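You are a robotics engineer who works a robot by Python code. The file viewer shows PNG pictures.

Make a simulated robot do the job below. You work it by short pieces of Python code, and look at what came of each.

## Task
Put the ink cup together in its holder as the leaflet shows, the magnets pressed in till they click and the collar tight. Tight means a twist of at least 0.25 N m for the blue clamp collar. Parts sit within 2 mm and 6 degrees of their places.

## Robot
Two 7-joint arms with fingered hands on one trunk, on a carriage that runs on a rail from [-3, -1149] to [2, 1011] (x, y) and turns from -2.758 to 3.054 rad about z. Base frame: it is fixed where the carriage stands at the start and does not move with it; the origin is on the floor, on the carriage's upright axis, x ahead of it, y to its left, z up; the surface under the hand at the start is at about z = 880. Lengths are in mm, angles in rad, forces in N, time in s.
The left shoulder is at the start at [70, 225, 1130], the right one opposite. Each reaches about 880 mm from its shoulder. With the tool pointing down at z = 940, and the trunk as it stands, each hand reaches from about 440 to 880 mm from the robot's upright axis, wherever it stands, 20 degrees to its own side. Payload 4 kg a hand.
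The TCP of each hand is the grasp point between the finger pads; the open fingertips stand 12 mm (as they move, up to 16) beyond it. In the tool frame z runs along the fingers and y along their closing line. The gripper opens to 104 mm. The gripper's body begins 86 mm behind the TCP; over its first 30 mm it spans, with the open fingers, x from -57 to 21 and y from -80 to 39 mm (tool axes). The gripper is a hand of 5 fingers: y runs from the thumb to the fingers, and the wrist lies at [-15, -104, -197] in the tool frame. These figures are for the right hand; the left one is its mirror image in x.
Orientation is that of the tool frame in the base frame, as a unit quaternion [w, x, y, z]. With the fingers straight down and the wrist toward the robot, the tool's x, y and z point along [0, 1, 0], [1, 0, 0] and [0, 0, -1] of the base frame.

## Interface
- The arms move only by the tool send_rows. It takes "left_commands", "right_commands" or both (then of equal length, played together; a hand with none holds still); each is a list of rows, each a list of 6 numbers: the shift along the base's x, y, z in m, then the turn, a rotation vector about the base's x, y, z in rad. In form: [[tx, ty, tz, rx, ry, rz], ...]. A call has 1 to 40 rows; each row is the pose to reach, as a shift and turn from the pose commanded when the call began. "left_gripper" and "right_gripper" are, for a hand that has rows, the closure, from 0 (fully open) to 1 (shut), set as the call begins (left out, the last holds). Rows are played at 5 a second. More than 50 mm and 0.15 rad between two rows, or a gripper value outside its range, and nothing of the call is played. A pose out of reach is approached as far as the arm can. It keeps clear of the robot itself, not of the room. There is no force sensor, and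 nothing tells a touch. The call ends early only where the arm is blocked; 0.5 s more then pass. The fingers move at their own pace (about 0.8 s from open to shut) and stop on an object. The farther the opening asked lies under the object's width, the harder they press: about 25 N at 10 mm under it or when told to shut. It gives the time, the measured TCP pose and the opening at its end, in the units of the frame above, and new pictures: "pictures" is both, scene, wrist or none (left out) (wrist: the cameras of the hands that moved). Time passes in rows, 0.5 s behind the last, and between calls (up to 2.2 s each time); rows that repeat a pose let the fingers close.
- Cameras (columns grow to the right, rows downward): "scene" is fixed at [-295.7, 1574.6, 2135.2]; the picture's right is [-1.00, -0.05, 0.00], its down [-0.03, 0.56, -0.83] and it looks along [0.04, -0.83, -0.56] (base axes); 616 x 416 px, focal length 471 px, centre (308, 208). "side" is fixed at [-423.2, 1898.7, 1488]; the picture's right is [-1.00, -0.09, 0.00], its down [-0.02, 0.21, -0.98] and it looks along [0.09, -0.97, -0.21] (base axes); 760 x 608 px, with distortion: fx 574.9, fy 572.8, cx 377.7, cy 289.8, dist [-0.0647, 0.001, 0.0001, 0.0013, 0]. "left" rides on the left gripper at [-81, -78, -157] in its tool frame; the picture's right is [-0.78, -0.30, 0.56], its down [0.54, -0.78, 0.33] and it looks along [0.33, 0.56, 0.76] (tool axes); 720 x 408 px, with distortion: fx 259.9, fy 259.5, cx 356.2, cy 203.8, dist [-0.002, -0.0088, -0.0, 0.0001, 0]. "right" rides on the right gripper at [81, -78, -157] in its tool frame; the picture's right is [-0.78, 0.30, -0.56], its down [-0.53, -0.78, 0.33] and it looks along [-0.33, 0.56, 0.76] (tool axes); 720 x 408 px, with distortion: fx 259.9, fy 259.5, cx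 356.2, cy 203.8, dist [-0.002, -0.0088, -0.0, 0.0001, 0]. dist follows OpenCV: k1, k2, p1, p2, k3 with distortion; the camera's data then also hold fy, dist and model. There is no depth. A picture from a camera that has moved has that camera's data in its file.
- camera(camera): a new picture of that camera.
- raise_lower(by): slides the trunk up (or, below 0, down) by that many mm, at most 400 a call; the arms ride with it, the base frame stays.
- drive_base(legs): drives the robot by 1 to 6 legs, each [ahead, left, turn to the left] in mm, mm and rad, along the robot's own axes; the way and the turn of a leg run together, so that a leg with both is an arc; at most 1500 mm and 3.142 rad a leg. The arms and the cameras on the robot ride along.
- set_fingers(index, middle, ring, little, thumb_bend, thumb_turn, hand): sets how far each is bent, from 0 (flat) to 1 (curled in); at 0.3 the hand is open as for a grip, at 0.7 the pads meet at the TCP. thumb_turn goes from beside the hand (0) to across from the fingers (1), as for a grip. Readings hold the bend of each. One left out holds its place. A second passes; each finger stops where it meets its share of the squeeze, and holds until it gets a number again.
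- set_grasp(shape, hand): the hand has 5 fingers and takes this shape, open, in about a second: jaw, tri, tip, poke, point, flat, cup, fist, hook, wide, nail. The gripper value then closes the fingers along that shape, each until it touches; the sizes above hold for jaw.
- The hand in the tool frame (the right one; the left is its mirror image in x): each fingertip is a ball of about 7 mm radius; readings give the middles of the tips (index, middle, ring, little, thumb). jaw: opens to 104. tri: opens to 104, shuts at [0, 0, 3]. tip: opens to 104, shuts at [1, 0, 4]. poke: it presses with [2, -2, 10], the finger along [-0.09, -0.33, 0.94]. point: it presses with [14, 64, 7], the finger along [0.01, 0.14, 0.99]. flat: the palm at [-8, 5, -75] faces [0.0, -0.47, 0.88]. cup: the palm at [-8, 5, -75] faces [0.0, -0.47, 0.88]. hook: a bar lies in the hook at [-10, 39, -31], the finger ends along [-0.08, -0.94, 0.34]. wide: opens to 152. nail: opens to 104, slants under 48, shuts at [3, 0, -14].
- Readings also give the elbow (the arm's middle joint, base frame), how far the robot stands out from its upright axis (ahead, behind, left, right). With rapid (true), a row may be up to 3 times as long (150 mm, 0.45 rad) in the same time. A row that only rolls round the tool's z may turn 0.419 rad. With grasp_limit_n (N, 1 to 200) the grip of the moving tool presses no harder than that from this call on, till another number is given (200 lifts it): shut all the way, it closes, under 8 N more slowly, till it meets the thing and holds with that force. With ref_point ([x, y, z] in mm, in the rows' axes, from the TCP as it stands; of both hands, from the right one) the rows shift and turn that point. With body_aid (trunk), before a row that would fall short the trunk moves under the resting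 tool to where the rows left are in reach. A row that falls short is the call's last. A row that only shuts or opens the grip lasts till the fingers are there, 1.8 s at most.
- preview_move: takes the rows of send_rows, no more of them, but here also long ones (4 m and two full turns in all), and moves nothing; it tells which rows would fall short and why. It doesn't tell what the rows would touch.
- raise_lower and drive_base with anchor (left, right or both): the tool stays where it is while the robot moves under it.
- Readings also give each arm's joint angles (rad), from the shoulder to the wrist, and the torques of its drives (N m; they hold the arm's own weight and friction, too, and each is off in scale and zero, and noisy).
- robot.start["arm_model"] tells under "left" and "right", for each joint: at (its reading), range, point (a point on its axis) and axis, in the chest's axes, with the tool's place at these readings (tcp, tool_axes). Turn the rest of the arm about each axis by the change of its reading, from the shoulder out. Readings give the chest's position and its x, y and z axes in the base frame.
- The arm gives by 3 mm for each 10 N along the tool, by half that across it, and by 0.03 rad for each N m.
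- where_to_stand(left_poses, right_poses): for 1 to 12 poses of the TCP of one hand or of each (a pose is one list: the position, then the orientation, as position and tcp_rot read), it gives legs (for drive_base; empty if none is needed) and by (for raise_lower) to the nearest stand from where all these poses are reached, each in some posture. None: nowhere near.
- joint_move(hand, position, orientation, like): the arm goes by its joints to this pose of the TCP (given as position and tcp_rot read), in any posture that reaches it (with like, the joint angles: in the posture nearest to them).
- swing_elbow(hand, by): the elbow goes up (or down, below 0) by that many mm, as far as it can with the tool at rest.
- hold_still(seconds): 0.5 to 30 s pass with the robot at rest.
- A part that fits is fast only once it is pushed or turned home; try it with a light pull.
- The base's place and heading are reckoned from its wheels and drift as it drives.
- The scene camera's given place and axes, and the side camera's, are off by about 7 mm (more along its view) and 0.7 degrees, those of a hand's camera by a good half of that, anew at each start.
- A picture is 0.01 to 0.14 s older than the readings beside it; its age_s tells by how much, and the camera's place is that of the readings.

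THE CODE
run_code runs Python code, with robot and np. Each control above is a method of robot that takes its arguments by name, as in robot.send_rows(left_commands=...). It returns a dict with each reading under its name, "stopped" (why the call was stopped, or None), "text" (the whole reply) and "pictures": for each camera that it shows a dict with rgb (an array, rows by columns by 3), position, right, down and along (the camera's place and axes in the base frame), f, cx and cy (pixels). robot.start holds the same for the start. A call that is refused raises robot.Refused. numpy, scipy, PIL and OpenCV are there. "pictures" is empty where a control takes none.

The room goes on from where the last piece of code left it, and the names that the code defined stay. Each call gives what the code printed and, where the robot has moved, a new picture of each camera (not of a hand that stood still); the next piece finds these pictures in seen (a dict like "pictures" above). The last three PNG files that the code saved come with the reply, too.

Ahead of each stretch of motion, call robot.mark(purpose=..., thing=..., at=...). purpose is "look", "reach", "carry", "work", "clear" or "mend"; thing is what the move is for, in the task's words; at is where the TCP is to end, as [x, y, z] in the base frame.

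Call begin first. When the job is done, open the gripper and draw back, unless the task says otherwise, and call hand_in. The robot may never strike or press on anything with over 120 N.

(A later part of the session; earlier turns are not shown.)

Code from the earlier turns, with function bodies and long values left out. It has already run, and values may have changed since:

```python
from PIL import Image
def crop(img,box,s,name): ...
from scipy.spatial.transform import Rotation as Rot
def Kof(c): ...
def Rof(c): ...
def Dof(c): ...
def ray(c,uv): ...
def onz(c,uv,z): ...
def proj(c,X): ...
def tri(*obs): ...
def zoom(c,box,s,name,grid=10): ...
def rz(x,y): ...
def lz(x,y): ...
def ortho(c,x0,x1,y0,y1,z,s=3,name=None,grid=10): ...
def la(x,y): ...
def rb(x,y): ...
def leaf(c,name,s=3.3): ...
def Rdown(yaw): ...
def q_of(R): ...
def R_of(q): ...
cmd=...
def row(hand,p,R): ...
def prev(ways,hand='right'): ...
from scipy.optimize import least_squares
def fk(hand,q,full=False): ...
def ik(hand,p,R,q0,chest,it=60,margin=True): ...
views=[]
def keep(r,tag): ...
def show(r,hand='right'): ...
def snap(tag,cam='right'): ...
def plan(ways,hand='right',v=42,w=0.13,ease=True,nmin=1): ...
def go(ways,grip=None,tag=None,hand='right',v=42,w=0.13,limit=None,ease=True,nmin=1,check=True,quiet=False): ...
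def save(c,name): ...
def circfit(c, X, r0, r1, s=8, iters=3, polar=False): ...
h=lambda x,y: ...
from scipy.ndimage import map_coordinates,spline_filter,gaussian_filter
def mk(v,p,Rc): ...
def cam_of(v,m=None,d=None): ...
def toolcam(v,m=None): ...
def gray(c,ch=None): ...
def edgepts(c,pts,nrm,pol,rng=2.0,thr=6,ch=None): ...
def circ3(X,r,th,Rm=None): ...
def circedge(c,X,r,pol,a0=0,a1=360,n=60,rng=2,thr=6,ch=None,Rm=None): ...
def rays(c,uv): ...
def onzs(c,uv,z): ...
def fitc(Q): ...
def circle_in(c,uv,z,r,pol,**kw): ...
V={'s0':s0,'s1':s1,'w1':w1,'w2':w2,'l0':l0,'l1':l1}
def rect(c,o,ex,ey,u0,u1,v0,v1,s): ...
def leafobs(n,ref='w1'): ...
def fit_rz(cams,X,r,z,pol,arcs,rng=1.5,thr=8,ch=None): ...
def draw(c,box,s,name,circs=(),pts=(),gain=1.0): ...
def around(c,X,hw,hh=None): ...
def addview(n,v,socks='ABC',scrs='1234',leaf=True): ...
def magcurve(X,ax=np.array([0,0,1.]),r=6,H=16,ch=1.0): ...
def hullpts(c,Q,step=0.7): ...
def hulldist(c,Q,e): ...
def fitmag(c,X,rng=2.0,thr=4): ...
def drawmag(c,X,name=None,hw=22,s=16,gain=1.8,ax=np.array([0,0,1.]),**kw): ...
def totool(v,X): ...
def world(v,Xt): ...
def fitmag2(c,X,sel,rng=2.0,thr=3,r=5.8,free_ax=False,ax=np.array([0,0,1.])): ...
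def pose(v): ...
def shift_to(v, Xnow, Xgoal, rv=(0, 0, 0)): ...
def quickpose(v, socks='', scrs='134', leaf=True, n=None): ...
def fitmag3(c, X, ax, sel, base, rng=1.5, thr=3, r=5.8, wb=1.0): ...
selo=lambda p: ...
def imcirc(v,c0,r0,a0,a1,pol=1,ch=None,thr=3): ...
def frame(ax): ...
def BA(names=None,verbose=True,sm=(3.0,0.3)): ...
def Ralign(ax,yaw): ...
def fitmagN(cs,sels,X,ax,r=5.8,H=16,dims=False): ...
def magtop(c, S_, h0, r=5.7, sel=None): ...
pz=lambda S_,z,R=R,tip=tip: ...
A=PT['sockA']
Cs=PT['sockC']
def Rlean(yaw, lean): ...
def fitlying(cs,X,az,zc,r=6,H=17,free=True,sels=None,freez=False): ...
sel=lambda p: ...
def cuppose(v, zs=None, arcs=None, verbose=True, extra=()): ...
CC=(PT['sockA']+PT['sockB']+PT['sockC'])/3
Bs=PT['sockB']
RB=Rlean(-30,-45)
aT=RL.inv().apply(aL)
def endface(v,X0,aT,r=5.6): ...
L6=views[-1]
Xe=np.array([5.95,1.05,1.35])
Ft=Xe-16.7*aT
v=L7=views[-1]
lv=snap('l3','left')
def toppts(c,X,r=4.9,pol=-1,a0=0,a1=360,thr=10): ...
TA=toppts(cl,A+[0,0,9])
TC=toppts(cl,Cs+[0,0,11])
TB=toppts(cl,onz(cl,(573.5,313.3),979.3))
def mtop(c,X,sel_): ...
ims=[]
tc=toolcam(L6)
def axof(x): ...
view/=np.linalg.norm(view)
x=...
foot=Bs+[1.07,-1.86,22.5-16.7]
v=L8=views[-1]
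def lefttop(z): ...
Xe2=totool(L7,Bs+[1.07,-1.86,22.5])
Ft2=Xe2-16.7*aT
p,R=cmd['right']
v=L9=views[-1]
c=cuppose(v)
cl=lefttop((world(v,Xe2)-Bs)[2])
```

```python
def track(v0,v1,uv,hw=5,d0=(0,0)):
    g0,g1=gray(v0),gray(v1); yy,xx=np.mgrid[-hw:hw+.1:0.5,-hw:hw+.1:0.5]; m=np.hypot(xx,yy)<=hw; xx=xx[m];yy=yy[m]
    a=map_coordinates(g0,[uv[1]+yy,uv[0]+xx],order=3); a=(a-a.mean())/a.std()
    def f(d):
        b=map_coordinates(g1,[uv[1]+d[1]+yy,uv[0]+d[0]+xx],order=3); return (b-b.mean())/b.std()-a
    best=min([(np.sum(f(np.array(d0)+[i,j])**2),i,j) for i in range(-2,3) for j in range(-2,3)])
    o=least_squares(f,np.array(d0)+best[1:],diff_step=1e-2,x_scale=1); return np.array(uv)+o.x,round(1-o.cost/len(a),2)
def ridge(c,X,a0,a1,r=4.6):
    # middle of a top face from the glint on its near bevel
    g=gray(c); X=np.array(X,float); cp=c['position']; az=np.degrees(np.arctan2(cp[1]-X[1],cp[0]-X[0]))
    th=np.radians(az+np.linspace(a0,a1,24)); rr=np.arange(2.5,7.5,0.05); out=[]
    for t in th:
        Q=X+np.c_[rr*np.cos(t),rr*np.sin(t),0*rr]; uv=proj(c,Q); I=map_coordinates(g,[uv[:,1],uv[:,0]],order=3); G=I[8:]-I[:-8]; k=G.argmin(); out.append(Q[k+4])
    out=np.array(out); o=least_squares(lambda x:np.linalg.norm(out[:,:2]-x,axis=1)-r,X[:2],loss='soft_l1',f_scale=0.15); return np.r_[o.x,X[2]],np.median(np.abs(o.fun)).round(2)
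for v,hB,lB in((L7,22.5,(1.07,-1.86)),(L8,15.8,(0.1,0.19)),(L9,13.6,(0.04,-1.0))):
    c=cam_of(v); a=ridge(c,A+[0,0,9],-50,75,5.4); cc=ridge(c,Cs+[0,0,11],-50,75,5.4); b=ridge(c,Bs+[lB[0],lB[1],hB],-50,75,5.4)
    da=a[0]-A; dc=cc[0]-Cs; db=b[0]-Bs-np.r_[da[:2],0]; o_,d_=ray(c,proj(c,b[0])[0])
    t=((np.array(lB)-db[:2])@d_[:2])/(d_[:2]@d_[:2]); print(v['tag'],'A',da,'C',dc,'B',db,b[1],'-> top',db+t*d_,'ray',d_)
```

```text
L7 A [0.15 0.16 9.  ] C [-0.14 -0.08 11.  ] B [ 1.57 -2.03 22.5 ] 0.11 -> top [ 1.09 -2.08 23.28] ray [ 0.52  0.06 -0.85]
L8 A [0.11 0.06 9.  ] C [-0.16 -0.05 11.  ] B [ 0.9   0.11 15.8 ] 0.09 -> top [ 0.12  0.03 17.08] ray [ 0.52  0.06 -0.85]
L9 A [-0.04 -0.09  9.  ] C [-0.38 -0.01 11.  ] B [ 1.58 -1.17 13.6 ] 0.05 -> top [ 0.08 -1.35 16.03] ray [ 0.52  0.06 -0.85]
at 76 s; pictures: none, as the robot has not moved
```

```python
def toprel(v,h0):
    c=cuppose(v,verbose=False); lv=snap('l','left'); cl=cam_of(lv,None,V['l3']['d']+np.r_[V['l3']['tcp']-lv['tcp'],np.degrees((V['l3']['rot']*lv['rot'].inv()).as_rotvec())])
    TA=toppts(cl,A+[0,0,9])[0]-A; TC=toppts(cl,Cs+[0,0,11])[0]-Cs; ref=np.r_[(TA+TC)[:2]/2,0]; h=h0
    for it in range(2):
        lB=(toppts(cl,Bs+[0.5,0.1,h])[0]-Bs-ref)[:2]
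        a=ridge(c,A+[0,0,9],-50,75,5.4); b=ridge(c,Bs+[lB[0],lB[1],h],-50,75,5.4); db=b[0]-Bs-np.r_[(a[0]-A)[:2],0]; o_,d_=ray(c,proj(c,b[0])[0])
        t=((lB-db[:2])@d_[:2])/(d_[:2]@d_[:2]); T=db+t*d_; h=T[2]
    print('cup in left view',ref,'left',lB,'top',T,'tcp',pose(v)[0]-Bs,'top over tcp',T-(pose(v)[0]-Bs))
    return T,c,cl
robot.mark(purpose='mend',thing='second magnet',at=[406,87,968])
p,R=cmd['right']
r=go([(p+[0,0.3,2.4],R)],v=3,tag='L10',ease=False); v=views[-1]; T,c,cl=toprel(v,17)
Image.fromarray(np.hstack([draw(c,around(c,Bs+[0,0,8],32),12,None,gain=1.8),draw(cl,around(cl,CC,24),16,None)])).save('a.png')
```

```text
t 76.9 stopped None | pos [404.7  86.  968.6] err [-0.31 -2.19 -0.04] rot err deg [-0.09 -0.01  0.1 ] w 4.5
  tips [[0.5, 12.9, 4.9], [-8.4, -3.2, -58.2], [-24.7, -3.8, -64.7], [-36.8, -4.8, -70.4], [0.5, -7.8, 2.9]] bend [0.64, 1.0, 1.0, 1.0, 0.69, 1.0]
  q [1.67, -0.005, -2.166, 2.248, -2.698, 1.637, 0.164] tau [15.18, -1.63, 6.13, 0.78, -0.67, 0.31, -0.04] chest [0.2, -1.2, 1238.5]
cup in left view [0.57 0.22 0.  ] left [-0.23  0.27] top [-0.2   0.   16.46] tcp [-4.19 -3.93 11.54] top over tcp [3.99 3.93 4.91]
at 77 s; pictures: scene, side, a.png
```

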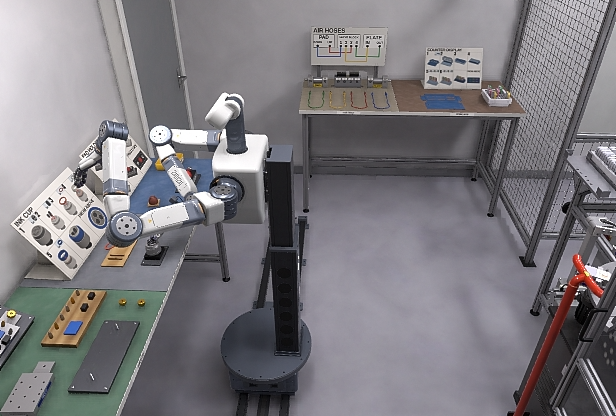

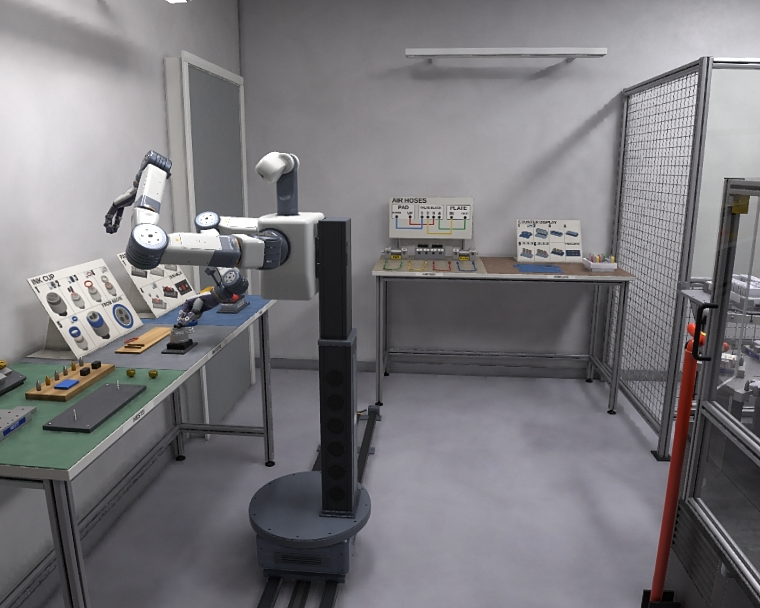

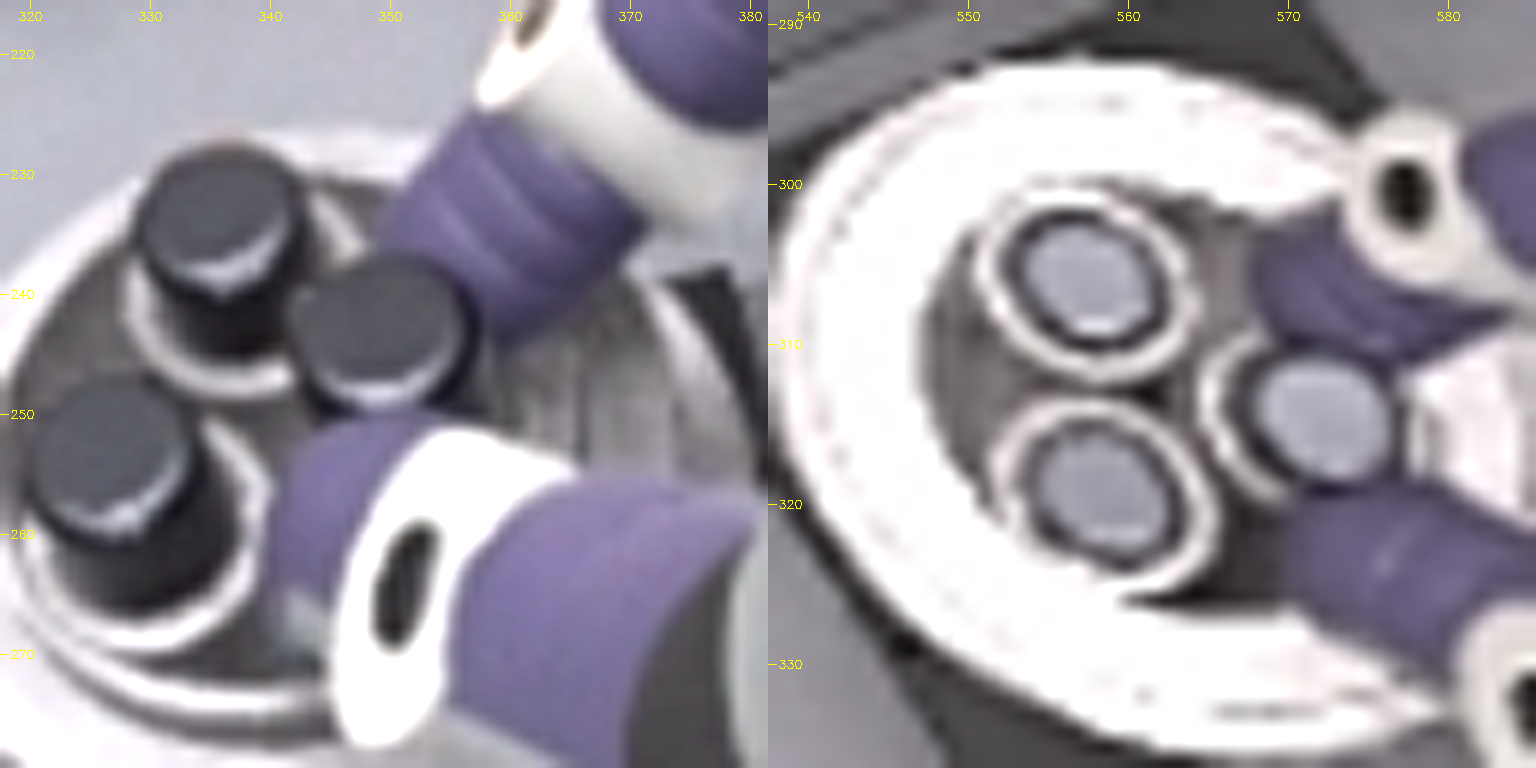

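```python
p,R=cmd['right']
r=go([(p,R)],grip=1.0,limit=2.5,tag='L11'); v=views[-1]; T,c,cl=toprel(v,16.5)
Image.fromarray(np.hstack([draw(c,around(c,Bs+[0,0,8],32),12,None,gain=1.8),draw(cl,around(cl,CC,24),16,None)])).save('a.png')
```

```text
t 77.5 stopped None | pos [404.6  86.1 968.8] err [-0.41 -2.09  0.16] rot err deg [-0.04 -0.1   0.08] w 5.2
  tips [[0.5, 12.9, 4.9], [-8.2, -4.0, -54.7], [-25.3, -6.0, -61.6], [-35.4, -7.5, -67.7], [-0.1, -8.9, 3.3]] bend [0.65, 0.98, 1.0, 1.0, 0.69, 1.0]
  q [1.67, -0.005, -2.166, 2.248, -2.7, 1.637, 0.164] tau [15.13, -1.2, 5.54, 0.99, -0.57, 0.33, -0.05] chest [0.1, -1.3, 1238.5]
cup in left view [0.58 0.38 0.  ] left [-0.96  0.59] top [-0.97  0.62 16.58] tcp [-4.13 -3.88 11.79] top over tcp [3.16 4.5  4.78]
at 78 s; pictures: scene, side, a.png
```

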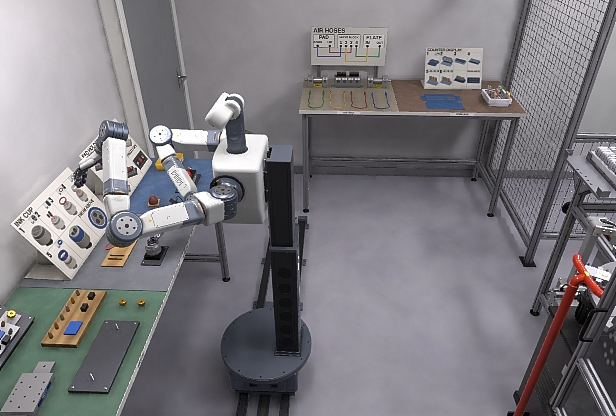

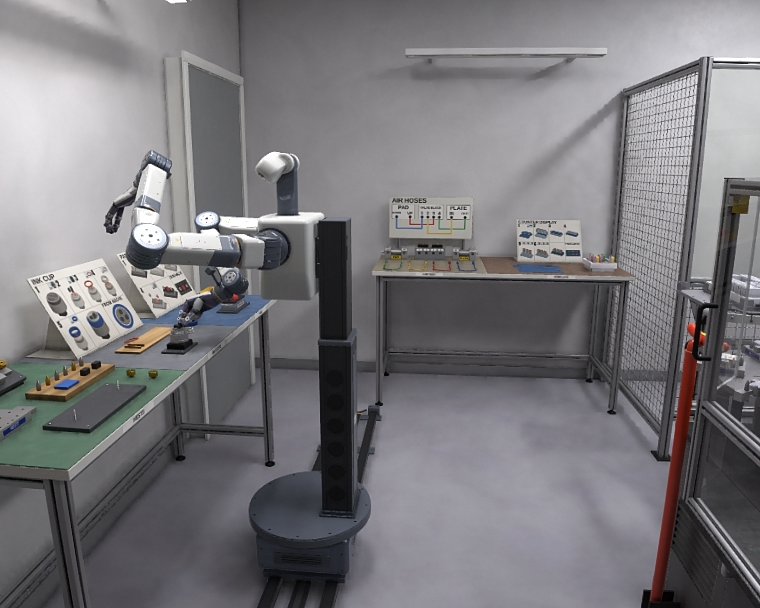

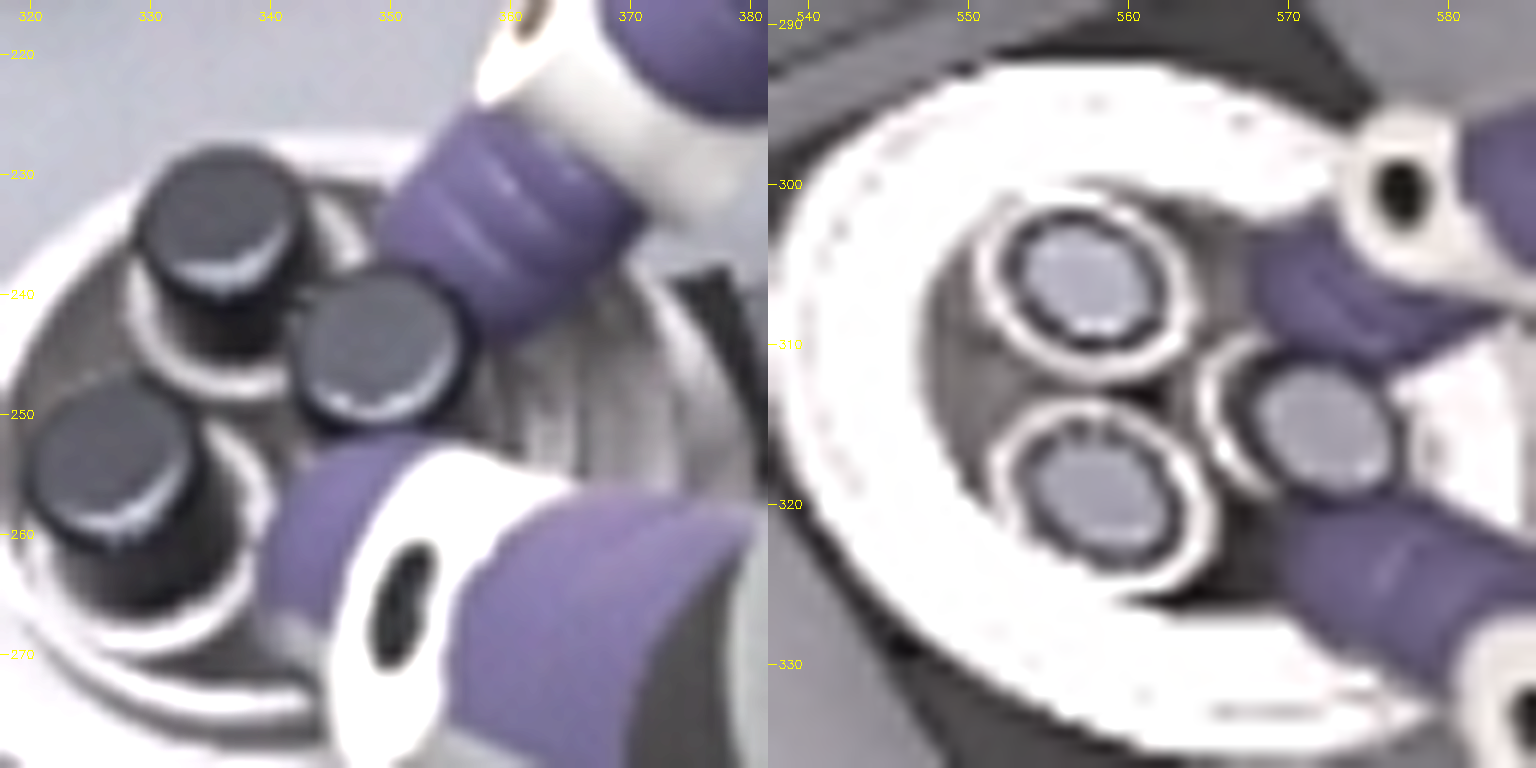

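```python
p,R=cmd['right']
r=go([(p+[1.0,-0.6,-0.4],R)],tag='L12'); v=views[-1]; T,c,cl=toprel(v,16.3)
Image.fromarray(np.hstack([draw(c,around(c,Bs+[0,0,8],32),12,None,gain=1.8),draw(cl,around(cl,CC,24),16,None)])).save('a.png')
```

```text
t 78.2 stopped None | pos [405.2  85.9 968.9] err [-0.81 -1.69  0.66] rot err deg [-0.09 -0.01  0.1 ] w 4.4
  tips [[0.5, 12.9, 4.9], [-9.2, -3.5, -53.1], [-25.1, -5.8, -61.3], [-37.3, -7.0, -66.4], [-0.1, -8.9, 3.3]] bend [0.64, 0.97, 0.99, 1.0, 0.69, 1.0]
  q [1.672, -0.002, -2.166, 2.248, -2.698, 1.634, 0.162] tau [15.7, -0.88, 5.66, 0.22, -0.74, 0.45, -0.02] chest [0.1, -1.2, 1238.5]
cup in left view [1.25 0.37 0.  ] left [-0.35  0.45] top [-0.35  0.5  15.63] tcp [-4.01 -4.05 11.52] top over tcp [3.66 4.55 4.11]
at 79 s; pictures: scene, side, a.png
```

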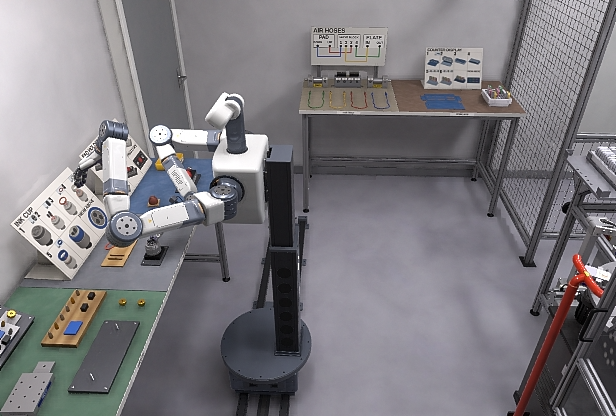

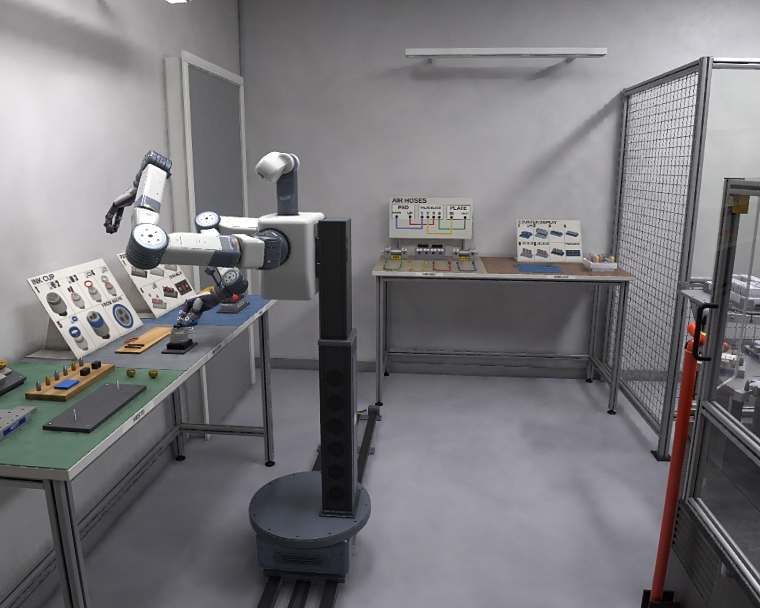

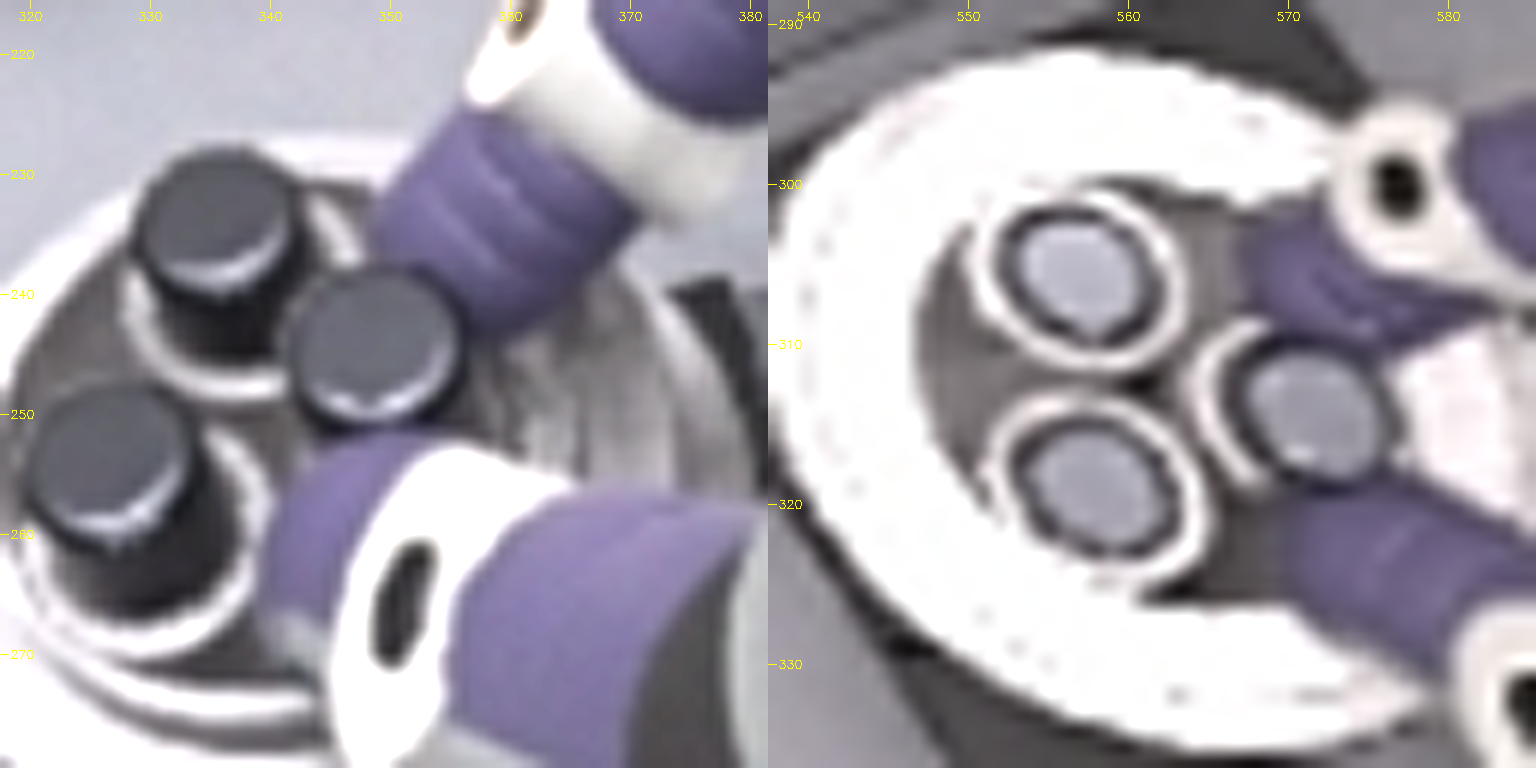

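```python
p,R=cmd['right']
r=go([(p,R)],grip=0.865,limit=10,tag='L13'); v=views[-1]; T,c,cl=toprel(v,11.5)
Image.fromarray(np.hstack([draw(c,around(c,Bs+[0,0,8],32),12,None,gain=1.8),draw(cl,around(cl,CC,24),16,None)])).save('a.png')
```

```text
t 79.9 stopped None | pos [405.1  86.9 968.8] err [-0.91 -0.69  0.56] rot err deg [-0.09 -0.01  0.1 ] w 13.9
  tips [[0.6, 15.0, 4.0], [-8.1, -4.3, -48.4], [-24.5, -6.6, -56.2], [-35.7, -8.3, -61.7], [-0.1, -14.1, 3.1]] bend [0.64, 0.94, 0.96, 0.96, 0.65, 1.0]
  q [1.672, -0.003, -2.166, 2.246, -2.7, 1.634, 0.162] tau [15.21, -1.4, 5.87, 0.76, -0.66, 0.56, 0.0] chest [0.2, -1.1, 1238.5]
cup in left view [1.08 0.22 0.  ] left [-0.08 -0.97] top [ 0.06 -2.67  9.05] tcp [-3.73 -3.65 11.66] top over tcp [ 3.79  0.98 -2.61]
at 80 s; pictures: scene, right, side, a.png
```

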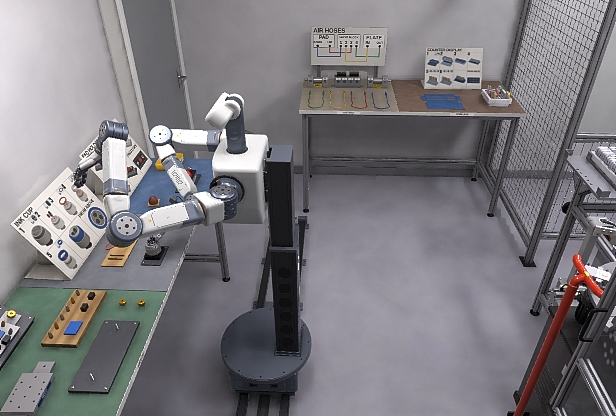

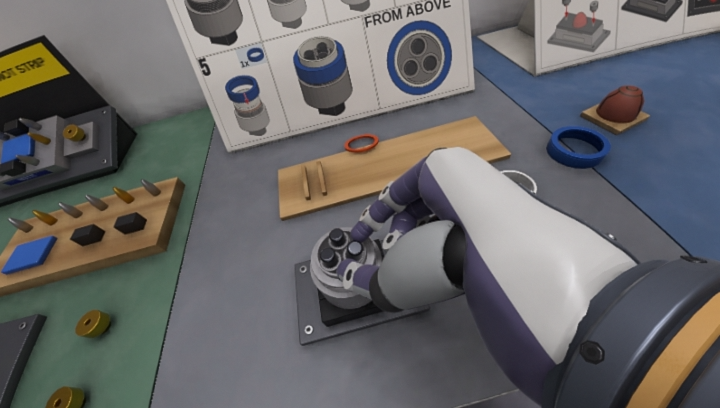

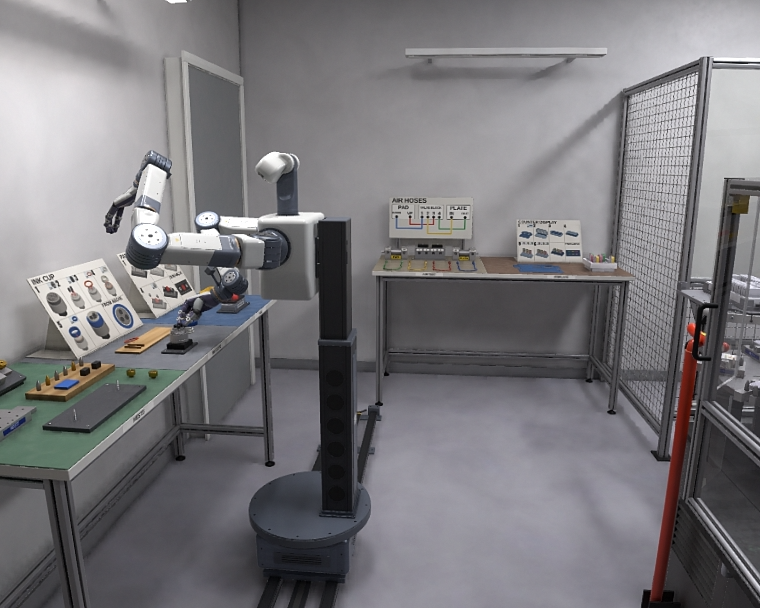

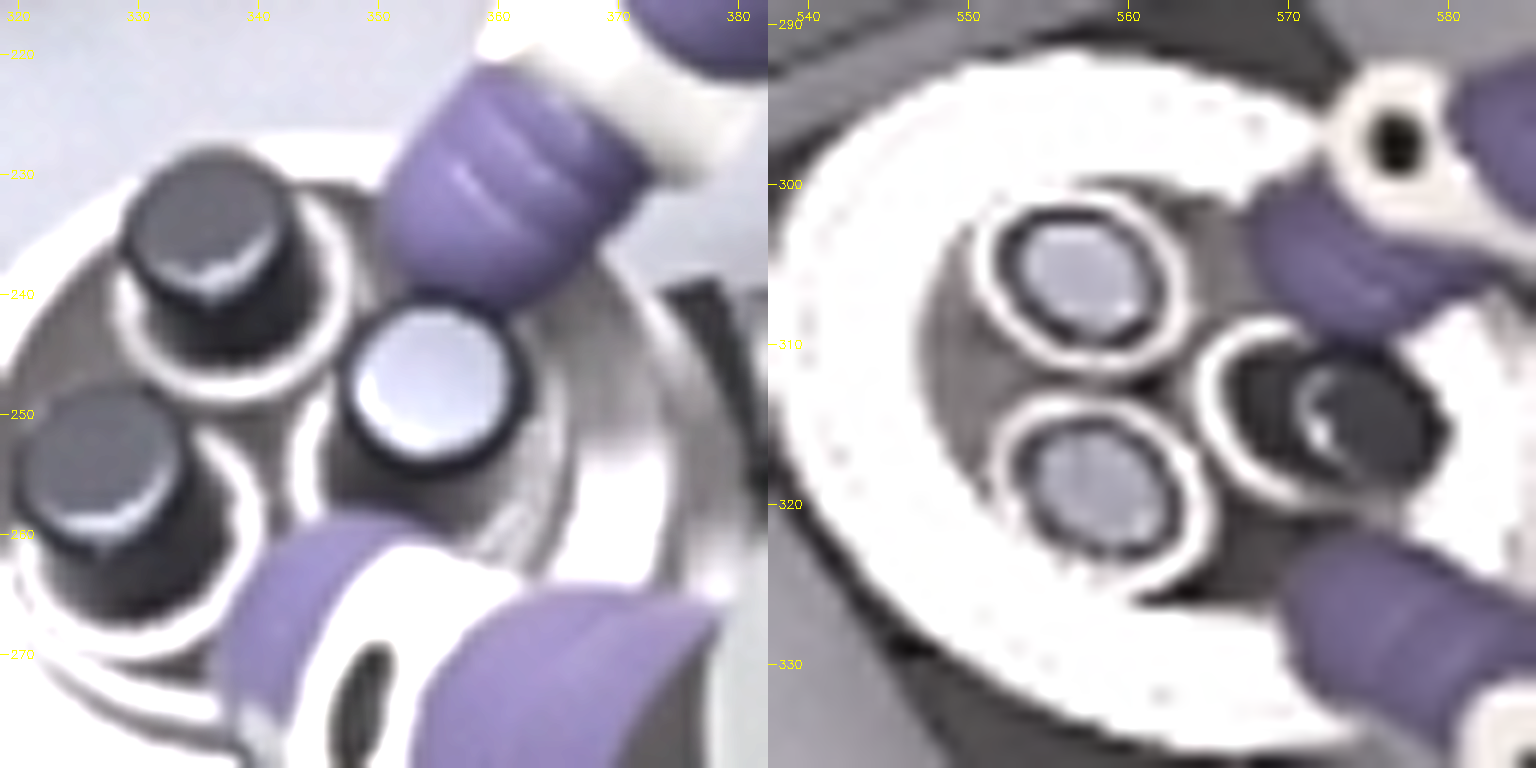

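```python
L13=v; lv=views[-1]
def leftcam(lv):
    V['lx']=lv; cl=cam_of(lv,None,V['l3']['d']+np.r_[V['l3']['tcp']-lv['tcp'],np.degrees((V['l3']['rot']*lv['rot'].inv()).as_rotvec())]); V.pop('lx')
    TA=toppts(cl,A+[0.6,0.3,9])[0]-A; TC=toppts(cl,Cs+[0.8,0.3,11])[0]-Cs; cl['position']=cl['position']-np.r_[(TA*0.7+TC*0.3)[:2],0]; return cl
cl=leftcam(lv); c=cam_of(L13)
x,res,n=imcirc(L13,(354.6,247.2),6.3,0,360,pol=-1,thr=10); print(x,res)
X,e=tri((c,x[:2]),(cl,(575.2,314.9))); print(X-Bs,e)
ax0=X-Bs; ax0/=np.linalg.norm(ax0)
xx=np.r_[X,ax0[:2]/ax0[2]]
for it in range(4):
    a=np.r_[xx[3:],1]; a/=np.linalg.norm(a)
    e1=circedge(c,xx[:3],4.8,-1,0,360,rng=1.2,thr=15,Rm=frame(a)); p_,n=hullpts(cl,magcurve(xx[:3],a),0.4); k=(p_[:,0]>573)&(p_[:,1]>311.5); e2=edgepts(cl,p_[k],n[k],1,1.2,10)
    def f(x):
        a=np.r_[x[3:5],1]; b=x[:3]+a*(Bs[2]-x[2]); a/=np.linalg.norm(a)
        return np.r_[hulldist(c,circ3(x[:3],x[5],np.linspace(0,6.28,48),frame(a)),e1),hulldist(cl,magcurve(x[:3],a),e2),(b-Bs)[:2]*4]
    o=least_squares(f,np.r_[xx,4.8],loss='soft_l1',f_scale=0.2); xx=o.x[:5]
Mtop=xx[:3]; Max=np.r_[xx[3:],1]; Max/=np.linalg.norm(Max); print('top',Mtop-Bs,'axis',Max,np.degrees(np.arccos(Max[2])),np.degrees(np.arctan2(Max[1],Max[0])),'foot',Mtop-16.8*Max-Bs,o.x[5])
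tips=world(L13,L13['tips'][[0,4]]); d=tips-Mtop; print('tips-B',tips-Bs,'axial',d@Max,'mid off',(d-np.outer(d@Max,Max)).mean(0))
Image.fromarray(np.hstack([drawmag(c,Mtop,None,hw=24,s=16,ax=Max,gain=1.4),drawmag(cl,Mtop,None,hw=24,s=16,ax=Max,gain=1.2)])).save('a.png')
```

```text
[354.52 247.42   6.19] 0.11
[-2.2  -2.79 12.25] [0.0, 0.0]
top [-2.35 -2.78 12.62] axis [-0.18 -0.21  0.96] 16.005779637533795 -130.66971194761413 foot [ 0.67  0.73 -3.52] 4.565703051040269
tips-B [[ 10.91  -8.3    9.31]
 [-14.87   5.24   9.39]] axial [-4.42 -2.54] mid off [-0.26  0.53  0.07]
at 80 s; pictures: a.png
```

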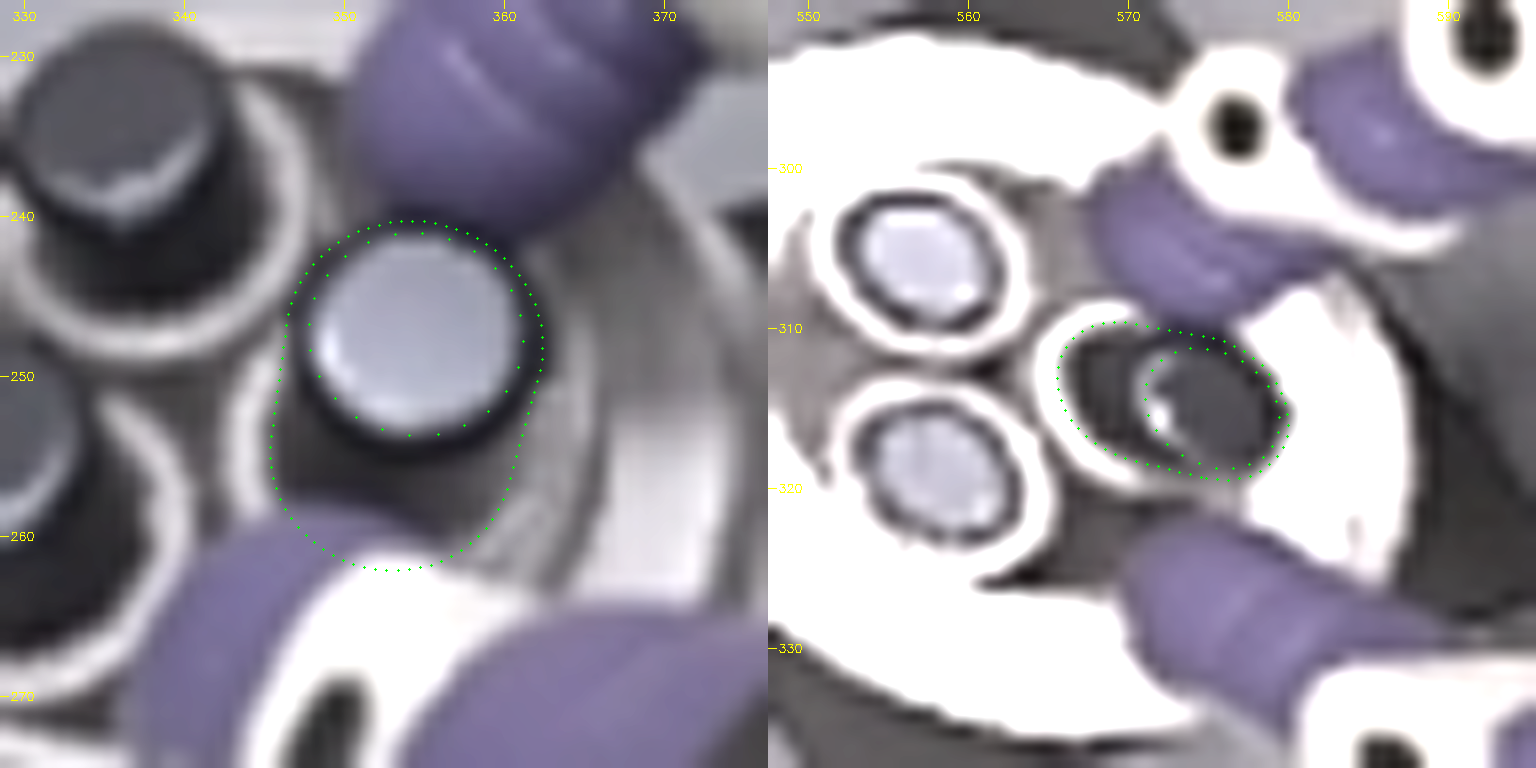

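```python
p,R=cmd['right']
r=go([(p,R)],grip=1.0,limit=8,tag='L14'); v=views[-1]; c=cuppose(v); L14=v
lv=snap('l','left'); cl=leftcam(lv)
Image.fromarray(np.hstack([drawmag(c,Mtop,None,hw=24,s=16,ax=Max,gain=1.4),drawmag(cl,Mtop,None,hw=24,s=16,ax=Max,gain=1.2)])).save('a.png')
if abs(v['tips'][0][1]-v['tips'][4][1]-21.5)<3:
    foot=Mtop-16.8*Max; k=np.cross(Max,[0,0,1.]); rv=k/np.linalg.norm(k)*np.arccos(Max[2]); ways=[]
    Tt=totool(v,Mtop); Bt=totool(v,foot)
    for s in (1/3,2/3,1): ways.append(shift_to(v,foot,foot*(1-s)+s*(Bs+[0.1,0.1,-3.7]),rv*s))
    r=go(ways,tag='L15',w=0.095); v=views[-1]; c=cuppose(v); print('top',world(v,Tt)-Bs,'foot',world(v,Bt)-Bs)
    lv=snap('l','left'); cl=leftcam(lv); ax=world(v,Tt)-world(v,Bt); ax/=np.linalg.norm(ax)
    Image.fromarray(np.hstack([drawmag(c,world(v,Tt),None,hw=24,s=16,ax=ax,gain=1.6),drawmag(cl,world(v,Tt),None,hw=24,s=16,ax=ax,gain=1.0)])).save('b.png')
```

```text
t 81.1 stopped None | pos [405.3  86.8 968.8] err [-0.71 -0.79  0.56] rot err deg [-0.04 -0.1   0.08] w 6.6
  tips [[0.2, 11.2, 4.2], [-8.7, -3.2, -50.8], [-23.6, -6.9, -60.5], [-34.5, -7.6, -66.5], [-0.7, -9.9, 3.2]] bend [0.66, 0.96, 0.98, 0.99, 0.68, 1.0]
  q [1.672, -0.003, -2.166, 2.246, -2.7, 1.634, 0.162] tau [15.07, -1.26, 6.02, 0.94, -0.69, 0.51, -0.04] chest [0.3, -1.1, 1238.5]
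cuppose L14 [406.23  86.71 968.11] d [ 0.93 -0.09 -0.69  0.55 -0.23 -0.04] n [24, 27, 40, 40] med 0.45
t 82.4 stopped None | pos [406.8  88.7 969.6] err [-1.45 -1.51  0.44] rot err deg [ 0.06 -0.14  0.1 ] w 7.2
  tips [[0.2, 11.2, 4.2], [-7.4, -2.6, -57.7], [-25.8, -5.0, -64.9], [-36.5, -5.9, -70.7], [-0.7, -9.9, 3.2]] bend [0.66, 1.0, 1.0, 1.0, 0.68, 1.0]
  q [1.744, -0.009, -2.032, 2.152, -2.328, 1.529, -0.101] tau [16.3, -0.02, 6.99, -0.22, -0.52, 0.49, 0.03] chest [0.4, -1.1, 1238.5]
cuppose L15 [408.36  88.93 969.3 ] d [ 1.56  0.23 -0.3   0.45  0.21 -0.03] n [27, 28, 30, 40, 40, 40] med 0.3
top [-0.   -0.31 13.36] foot [-0.11 -0.31 -3.44]
at 82 s; pictures: scene, right, side, a.png, b.png
```

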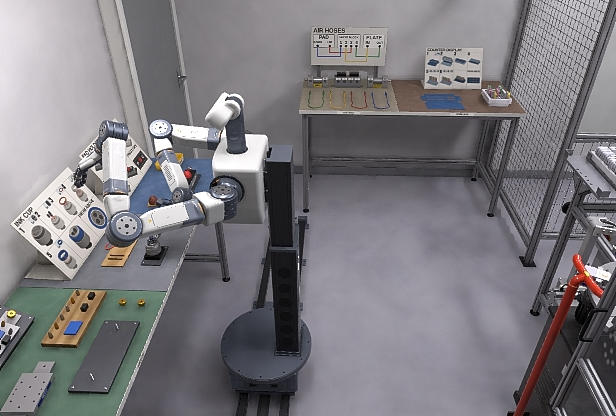

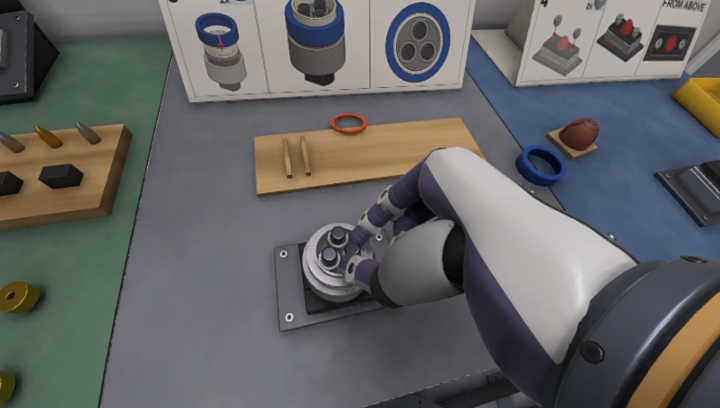

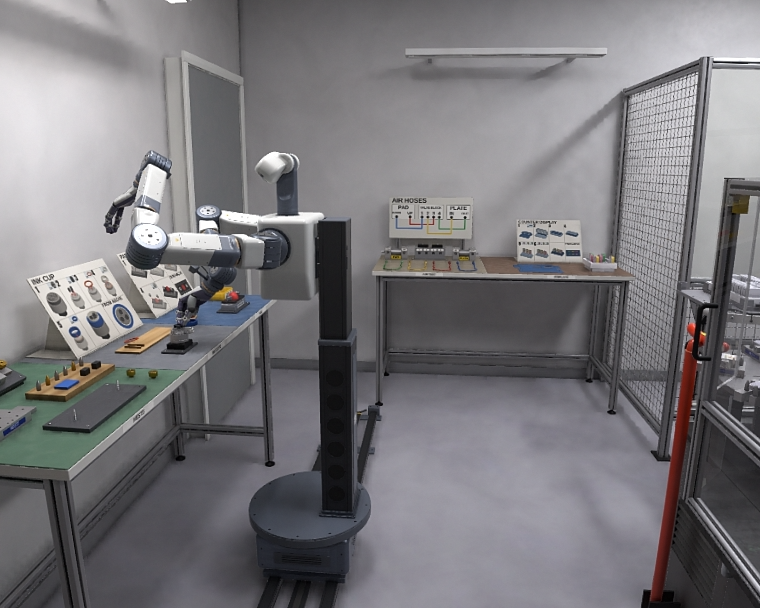

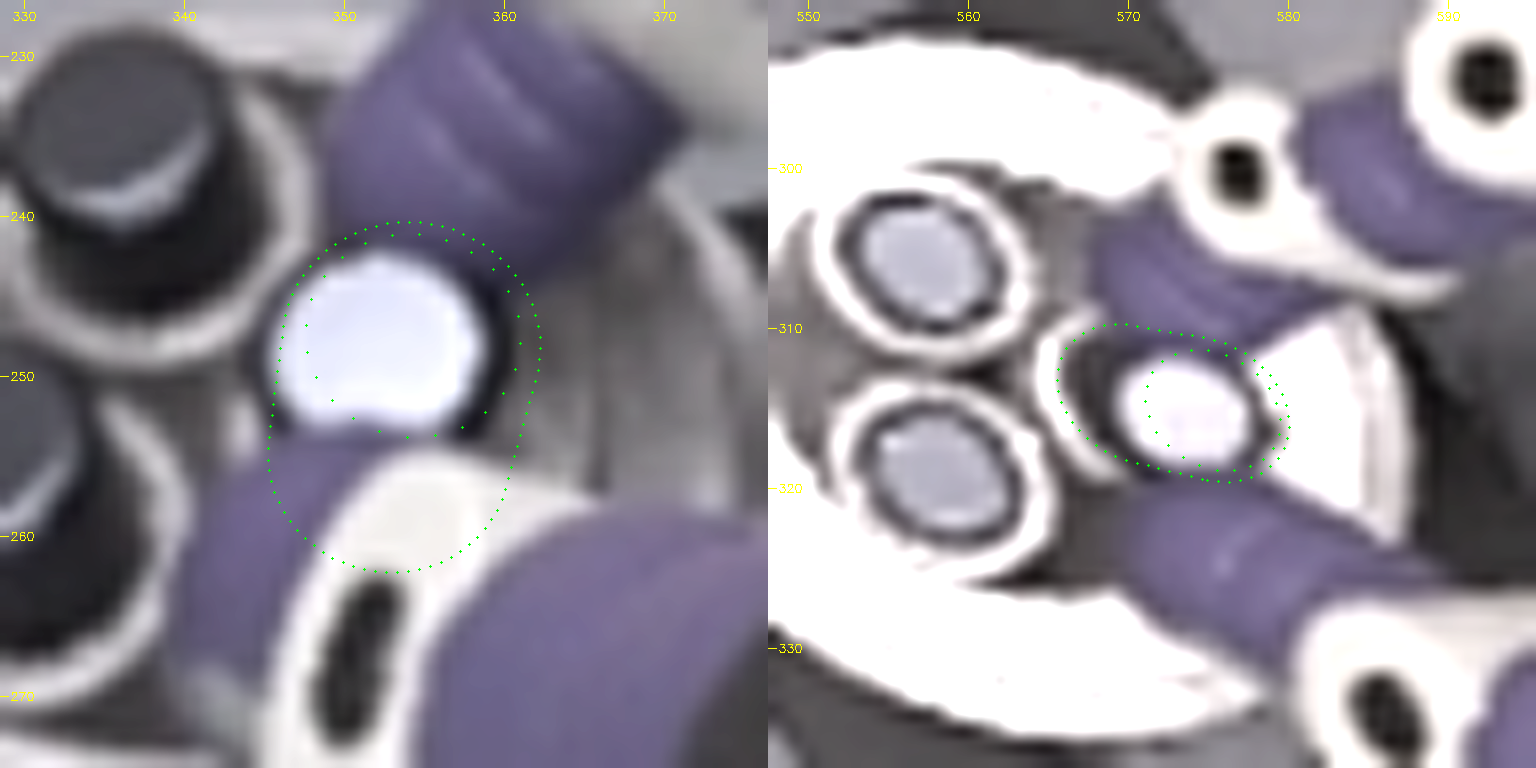

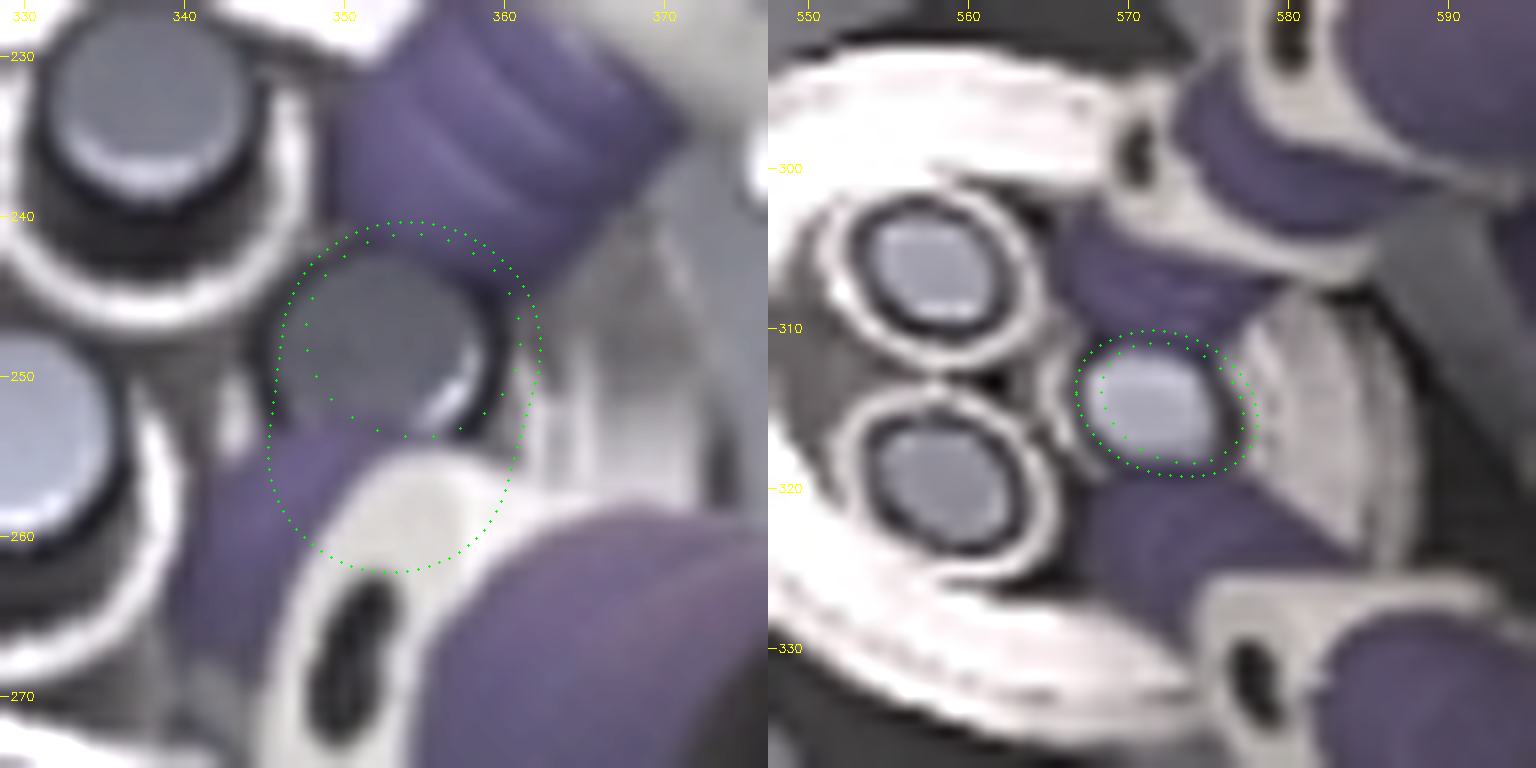

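```python
TB=toppts(cl,Bs+[0,1,12]); print(TB)
x,res,n=imcirc(v,(351.8,248.3),6.3,-80,70,pol=-1,thr=8); print(x,res)
for uv in ((351.8,248.2),x[:2]): print(tri((c,uv),(cl,proj(cl,TB[0])[0]))[0]-Bs)
print(world(v,v['tips'][[0,4]])-Bs)
```

```text
(array([409.91,  91.7 , 968.89]), np.float64(4.38), np.float64(0.08))
[353.84 248.61   4.92] 0.05
[ 0.26  1.3  11.91]
[ 0.07  0.54 11.2 ]
[[ 9.31 -5.14  8.24]
 [-9.5   4.38  9.85]]
at 82 s; pictures: none, as the robot has not moved
```

```python
robot.mark(purpose='clear',thing='second magnet',at=[408,89,1000])
p,R=cmd['right']
r=go([(p,R)],grip=0.83,limit=25,tag='L16'); v=views[-1]; c=cuppose(v); cl=leftcam(snap('l','left'))
Image.fromarray(np.hstack([drawmag(c,Bs+[0,0,11],None,hw=24,s=16,gain=1.6),drawmag(cl,Bs+[0,0,11],None,hw=24,s=16,gain=1.0)])).save('a.png')
```

```text
t 83.7 stopped None | pos [406.7  88.6 969.9] err [-1.55 -1.61  0.74] rot err deg [ 0.06 -0.14  0.1 ] w 16.8
  tips [[0.8, 15.8, 3.8], [-7.1, -2.7, -51.0], [-25.0, -6.6, -58.1], [-37.4, -7.7, -65.5], [0.7, -15.1, 3.0]] bend [0.62, 0.96, 0.97, 0.99, 0.63, 1.0]
  q [1.744, -0.007, -2.032, 2.154, -2.328, 1.531, -0.099] tau [15.75, -0.3, 6.48, -0.8, -0.57, 0.45, -0.01] chest [0.2, -1.1, 1238.5]
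cuppose L16 [408.04  88.67 969.68] d [ 1.34  0.07 -0.22  0.62  0.02 -0.08] n [25, 26, 40, 40, 40] med 0.34
at 84 s; pictures: scene, right, side, a.png
```

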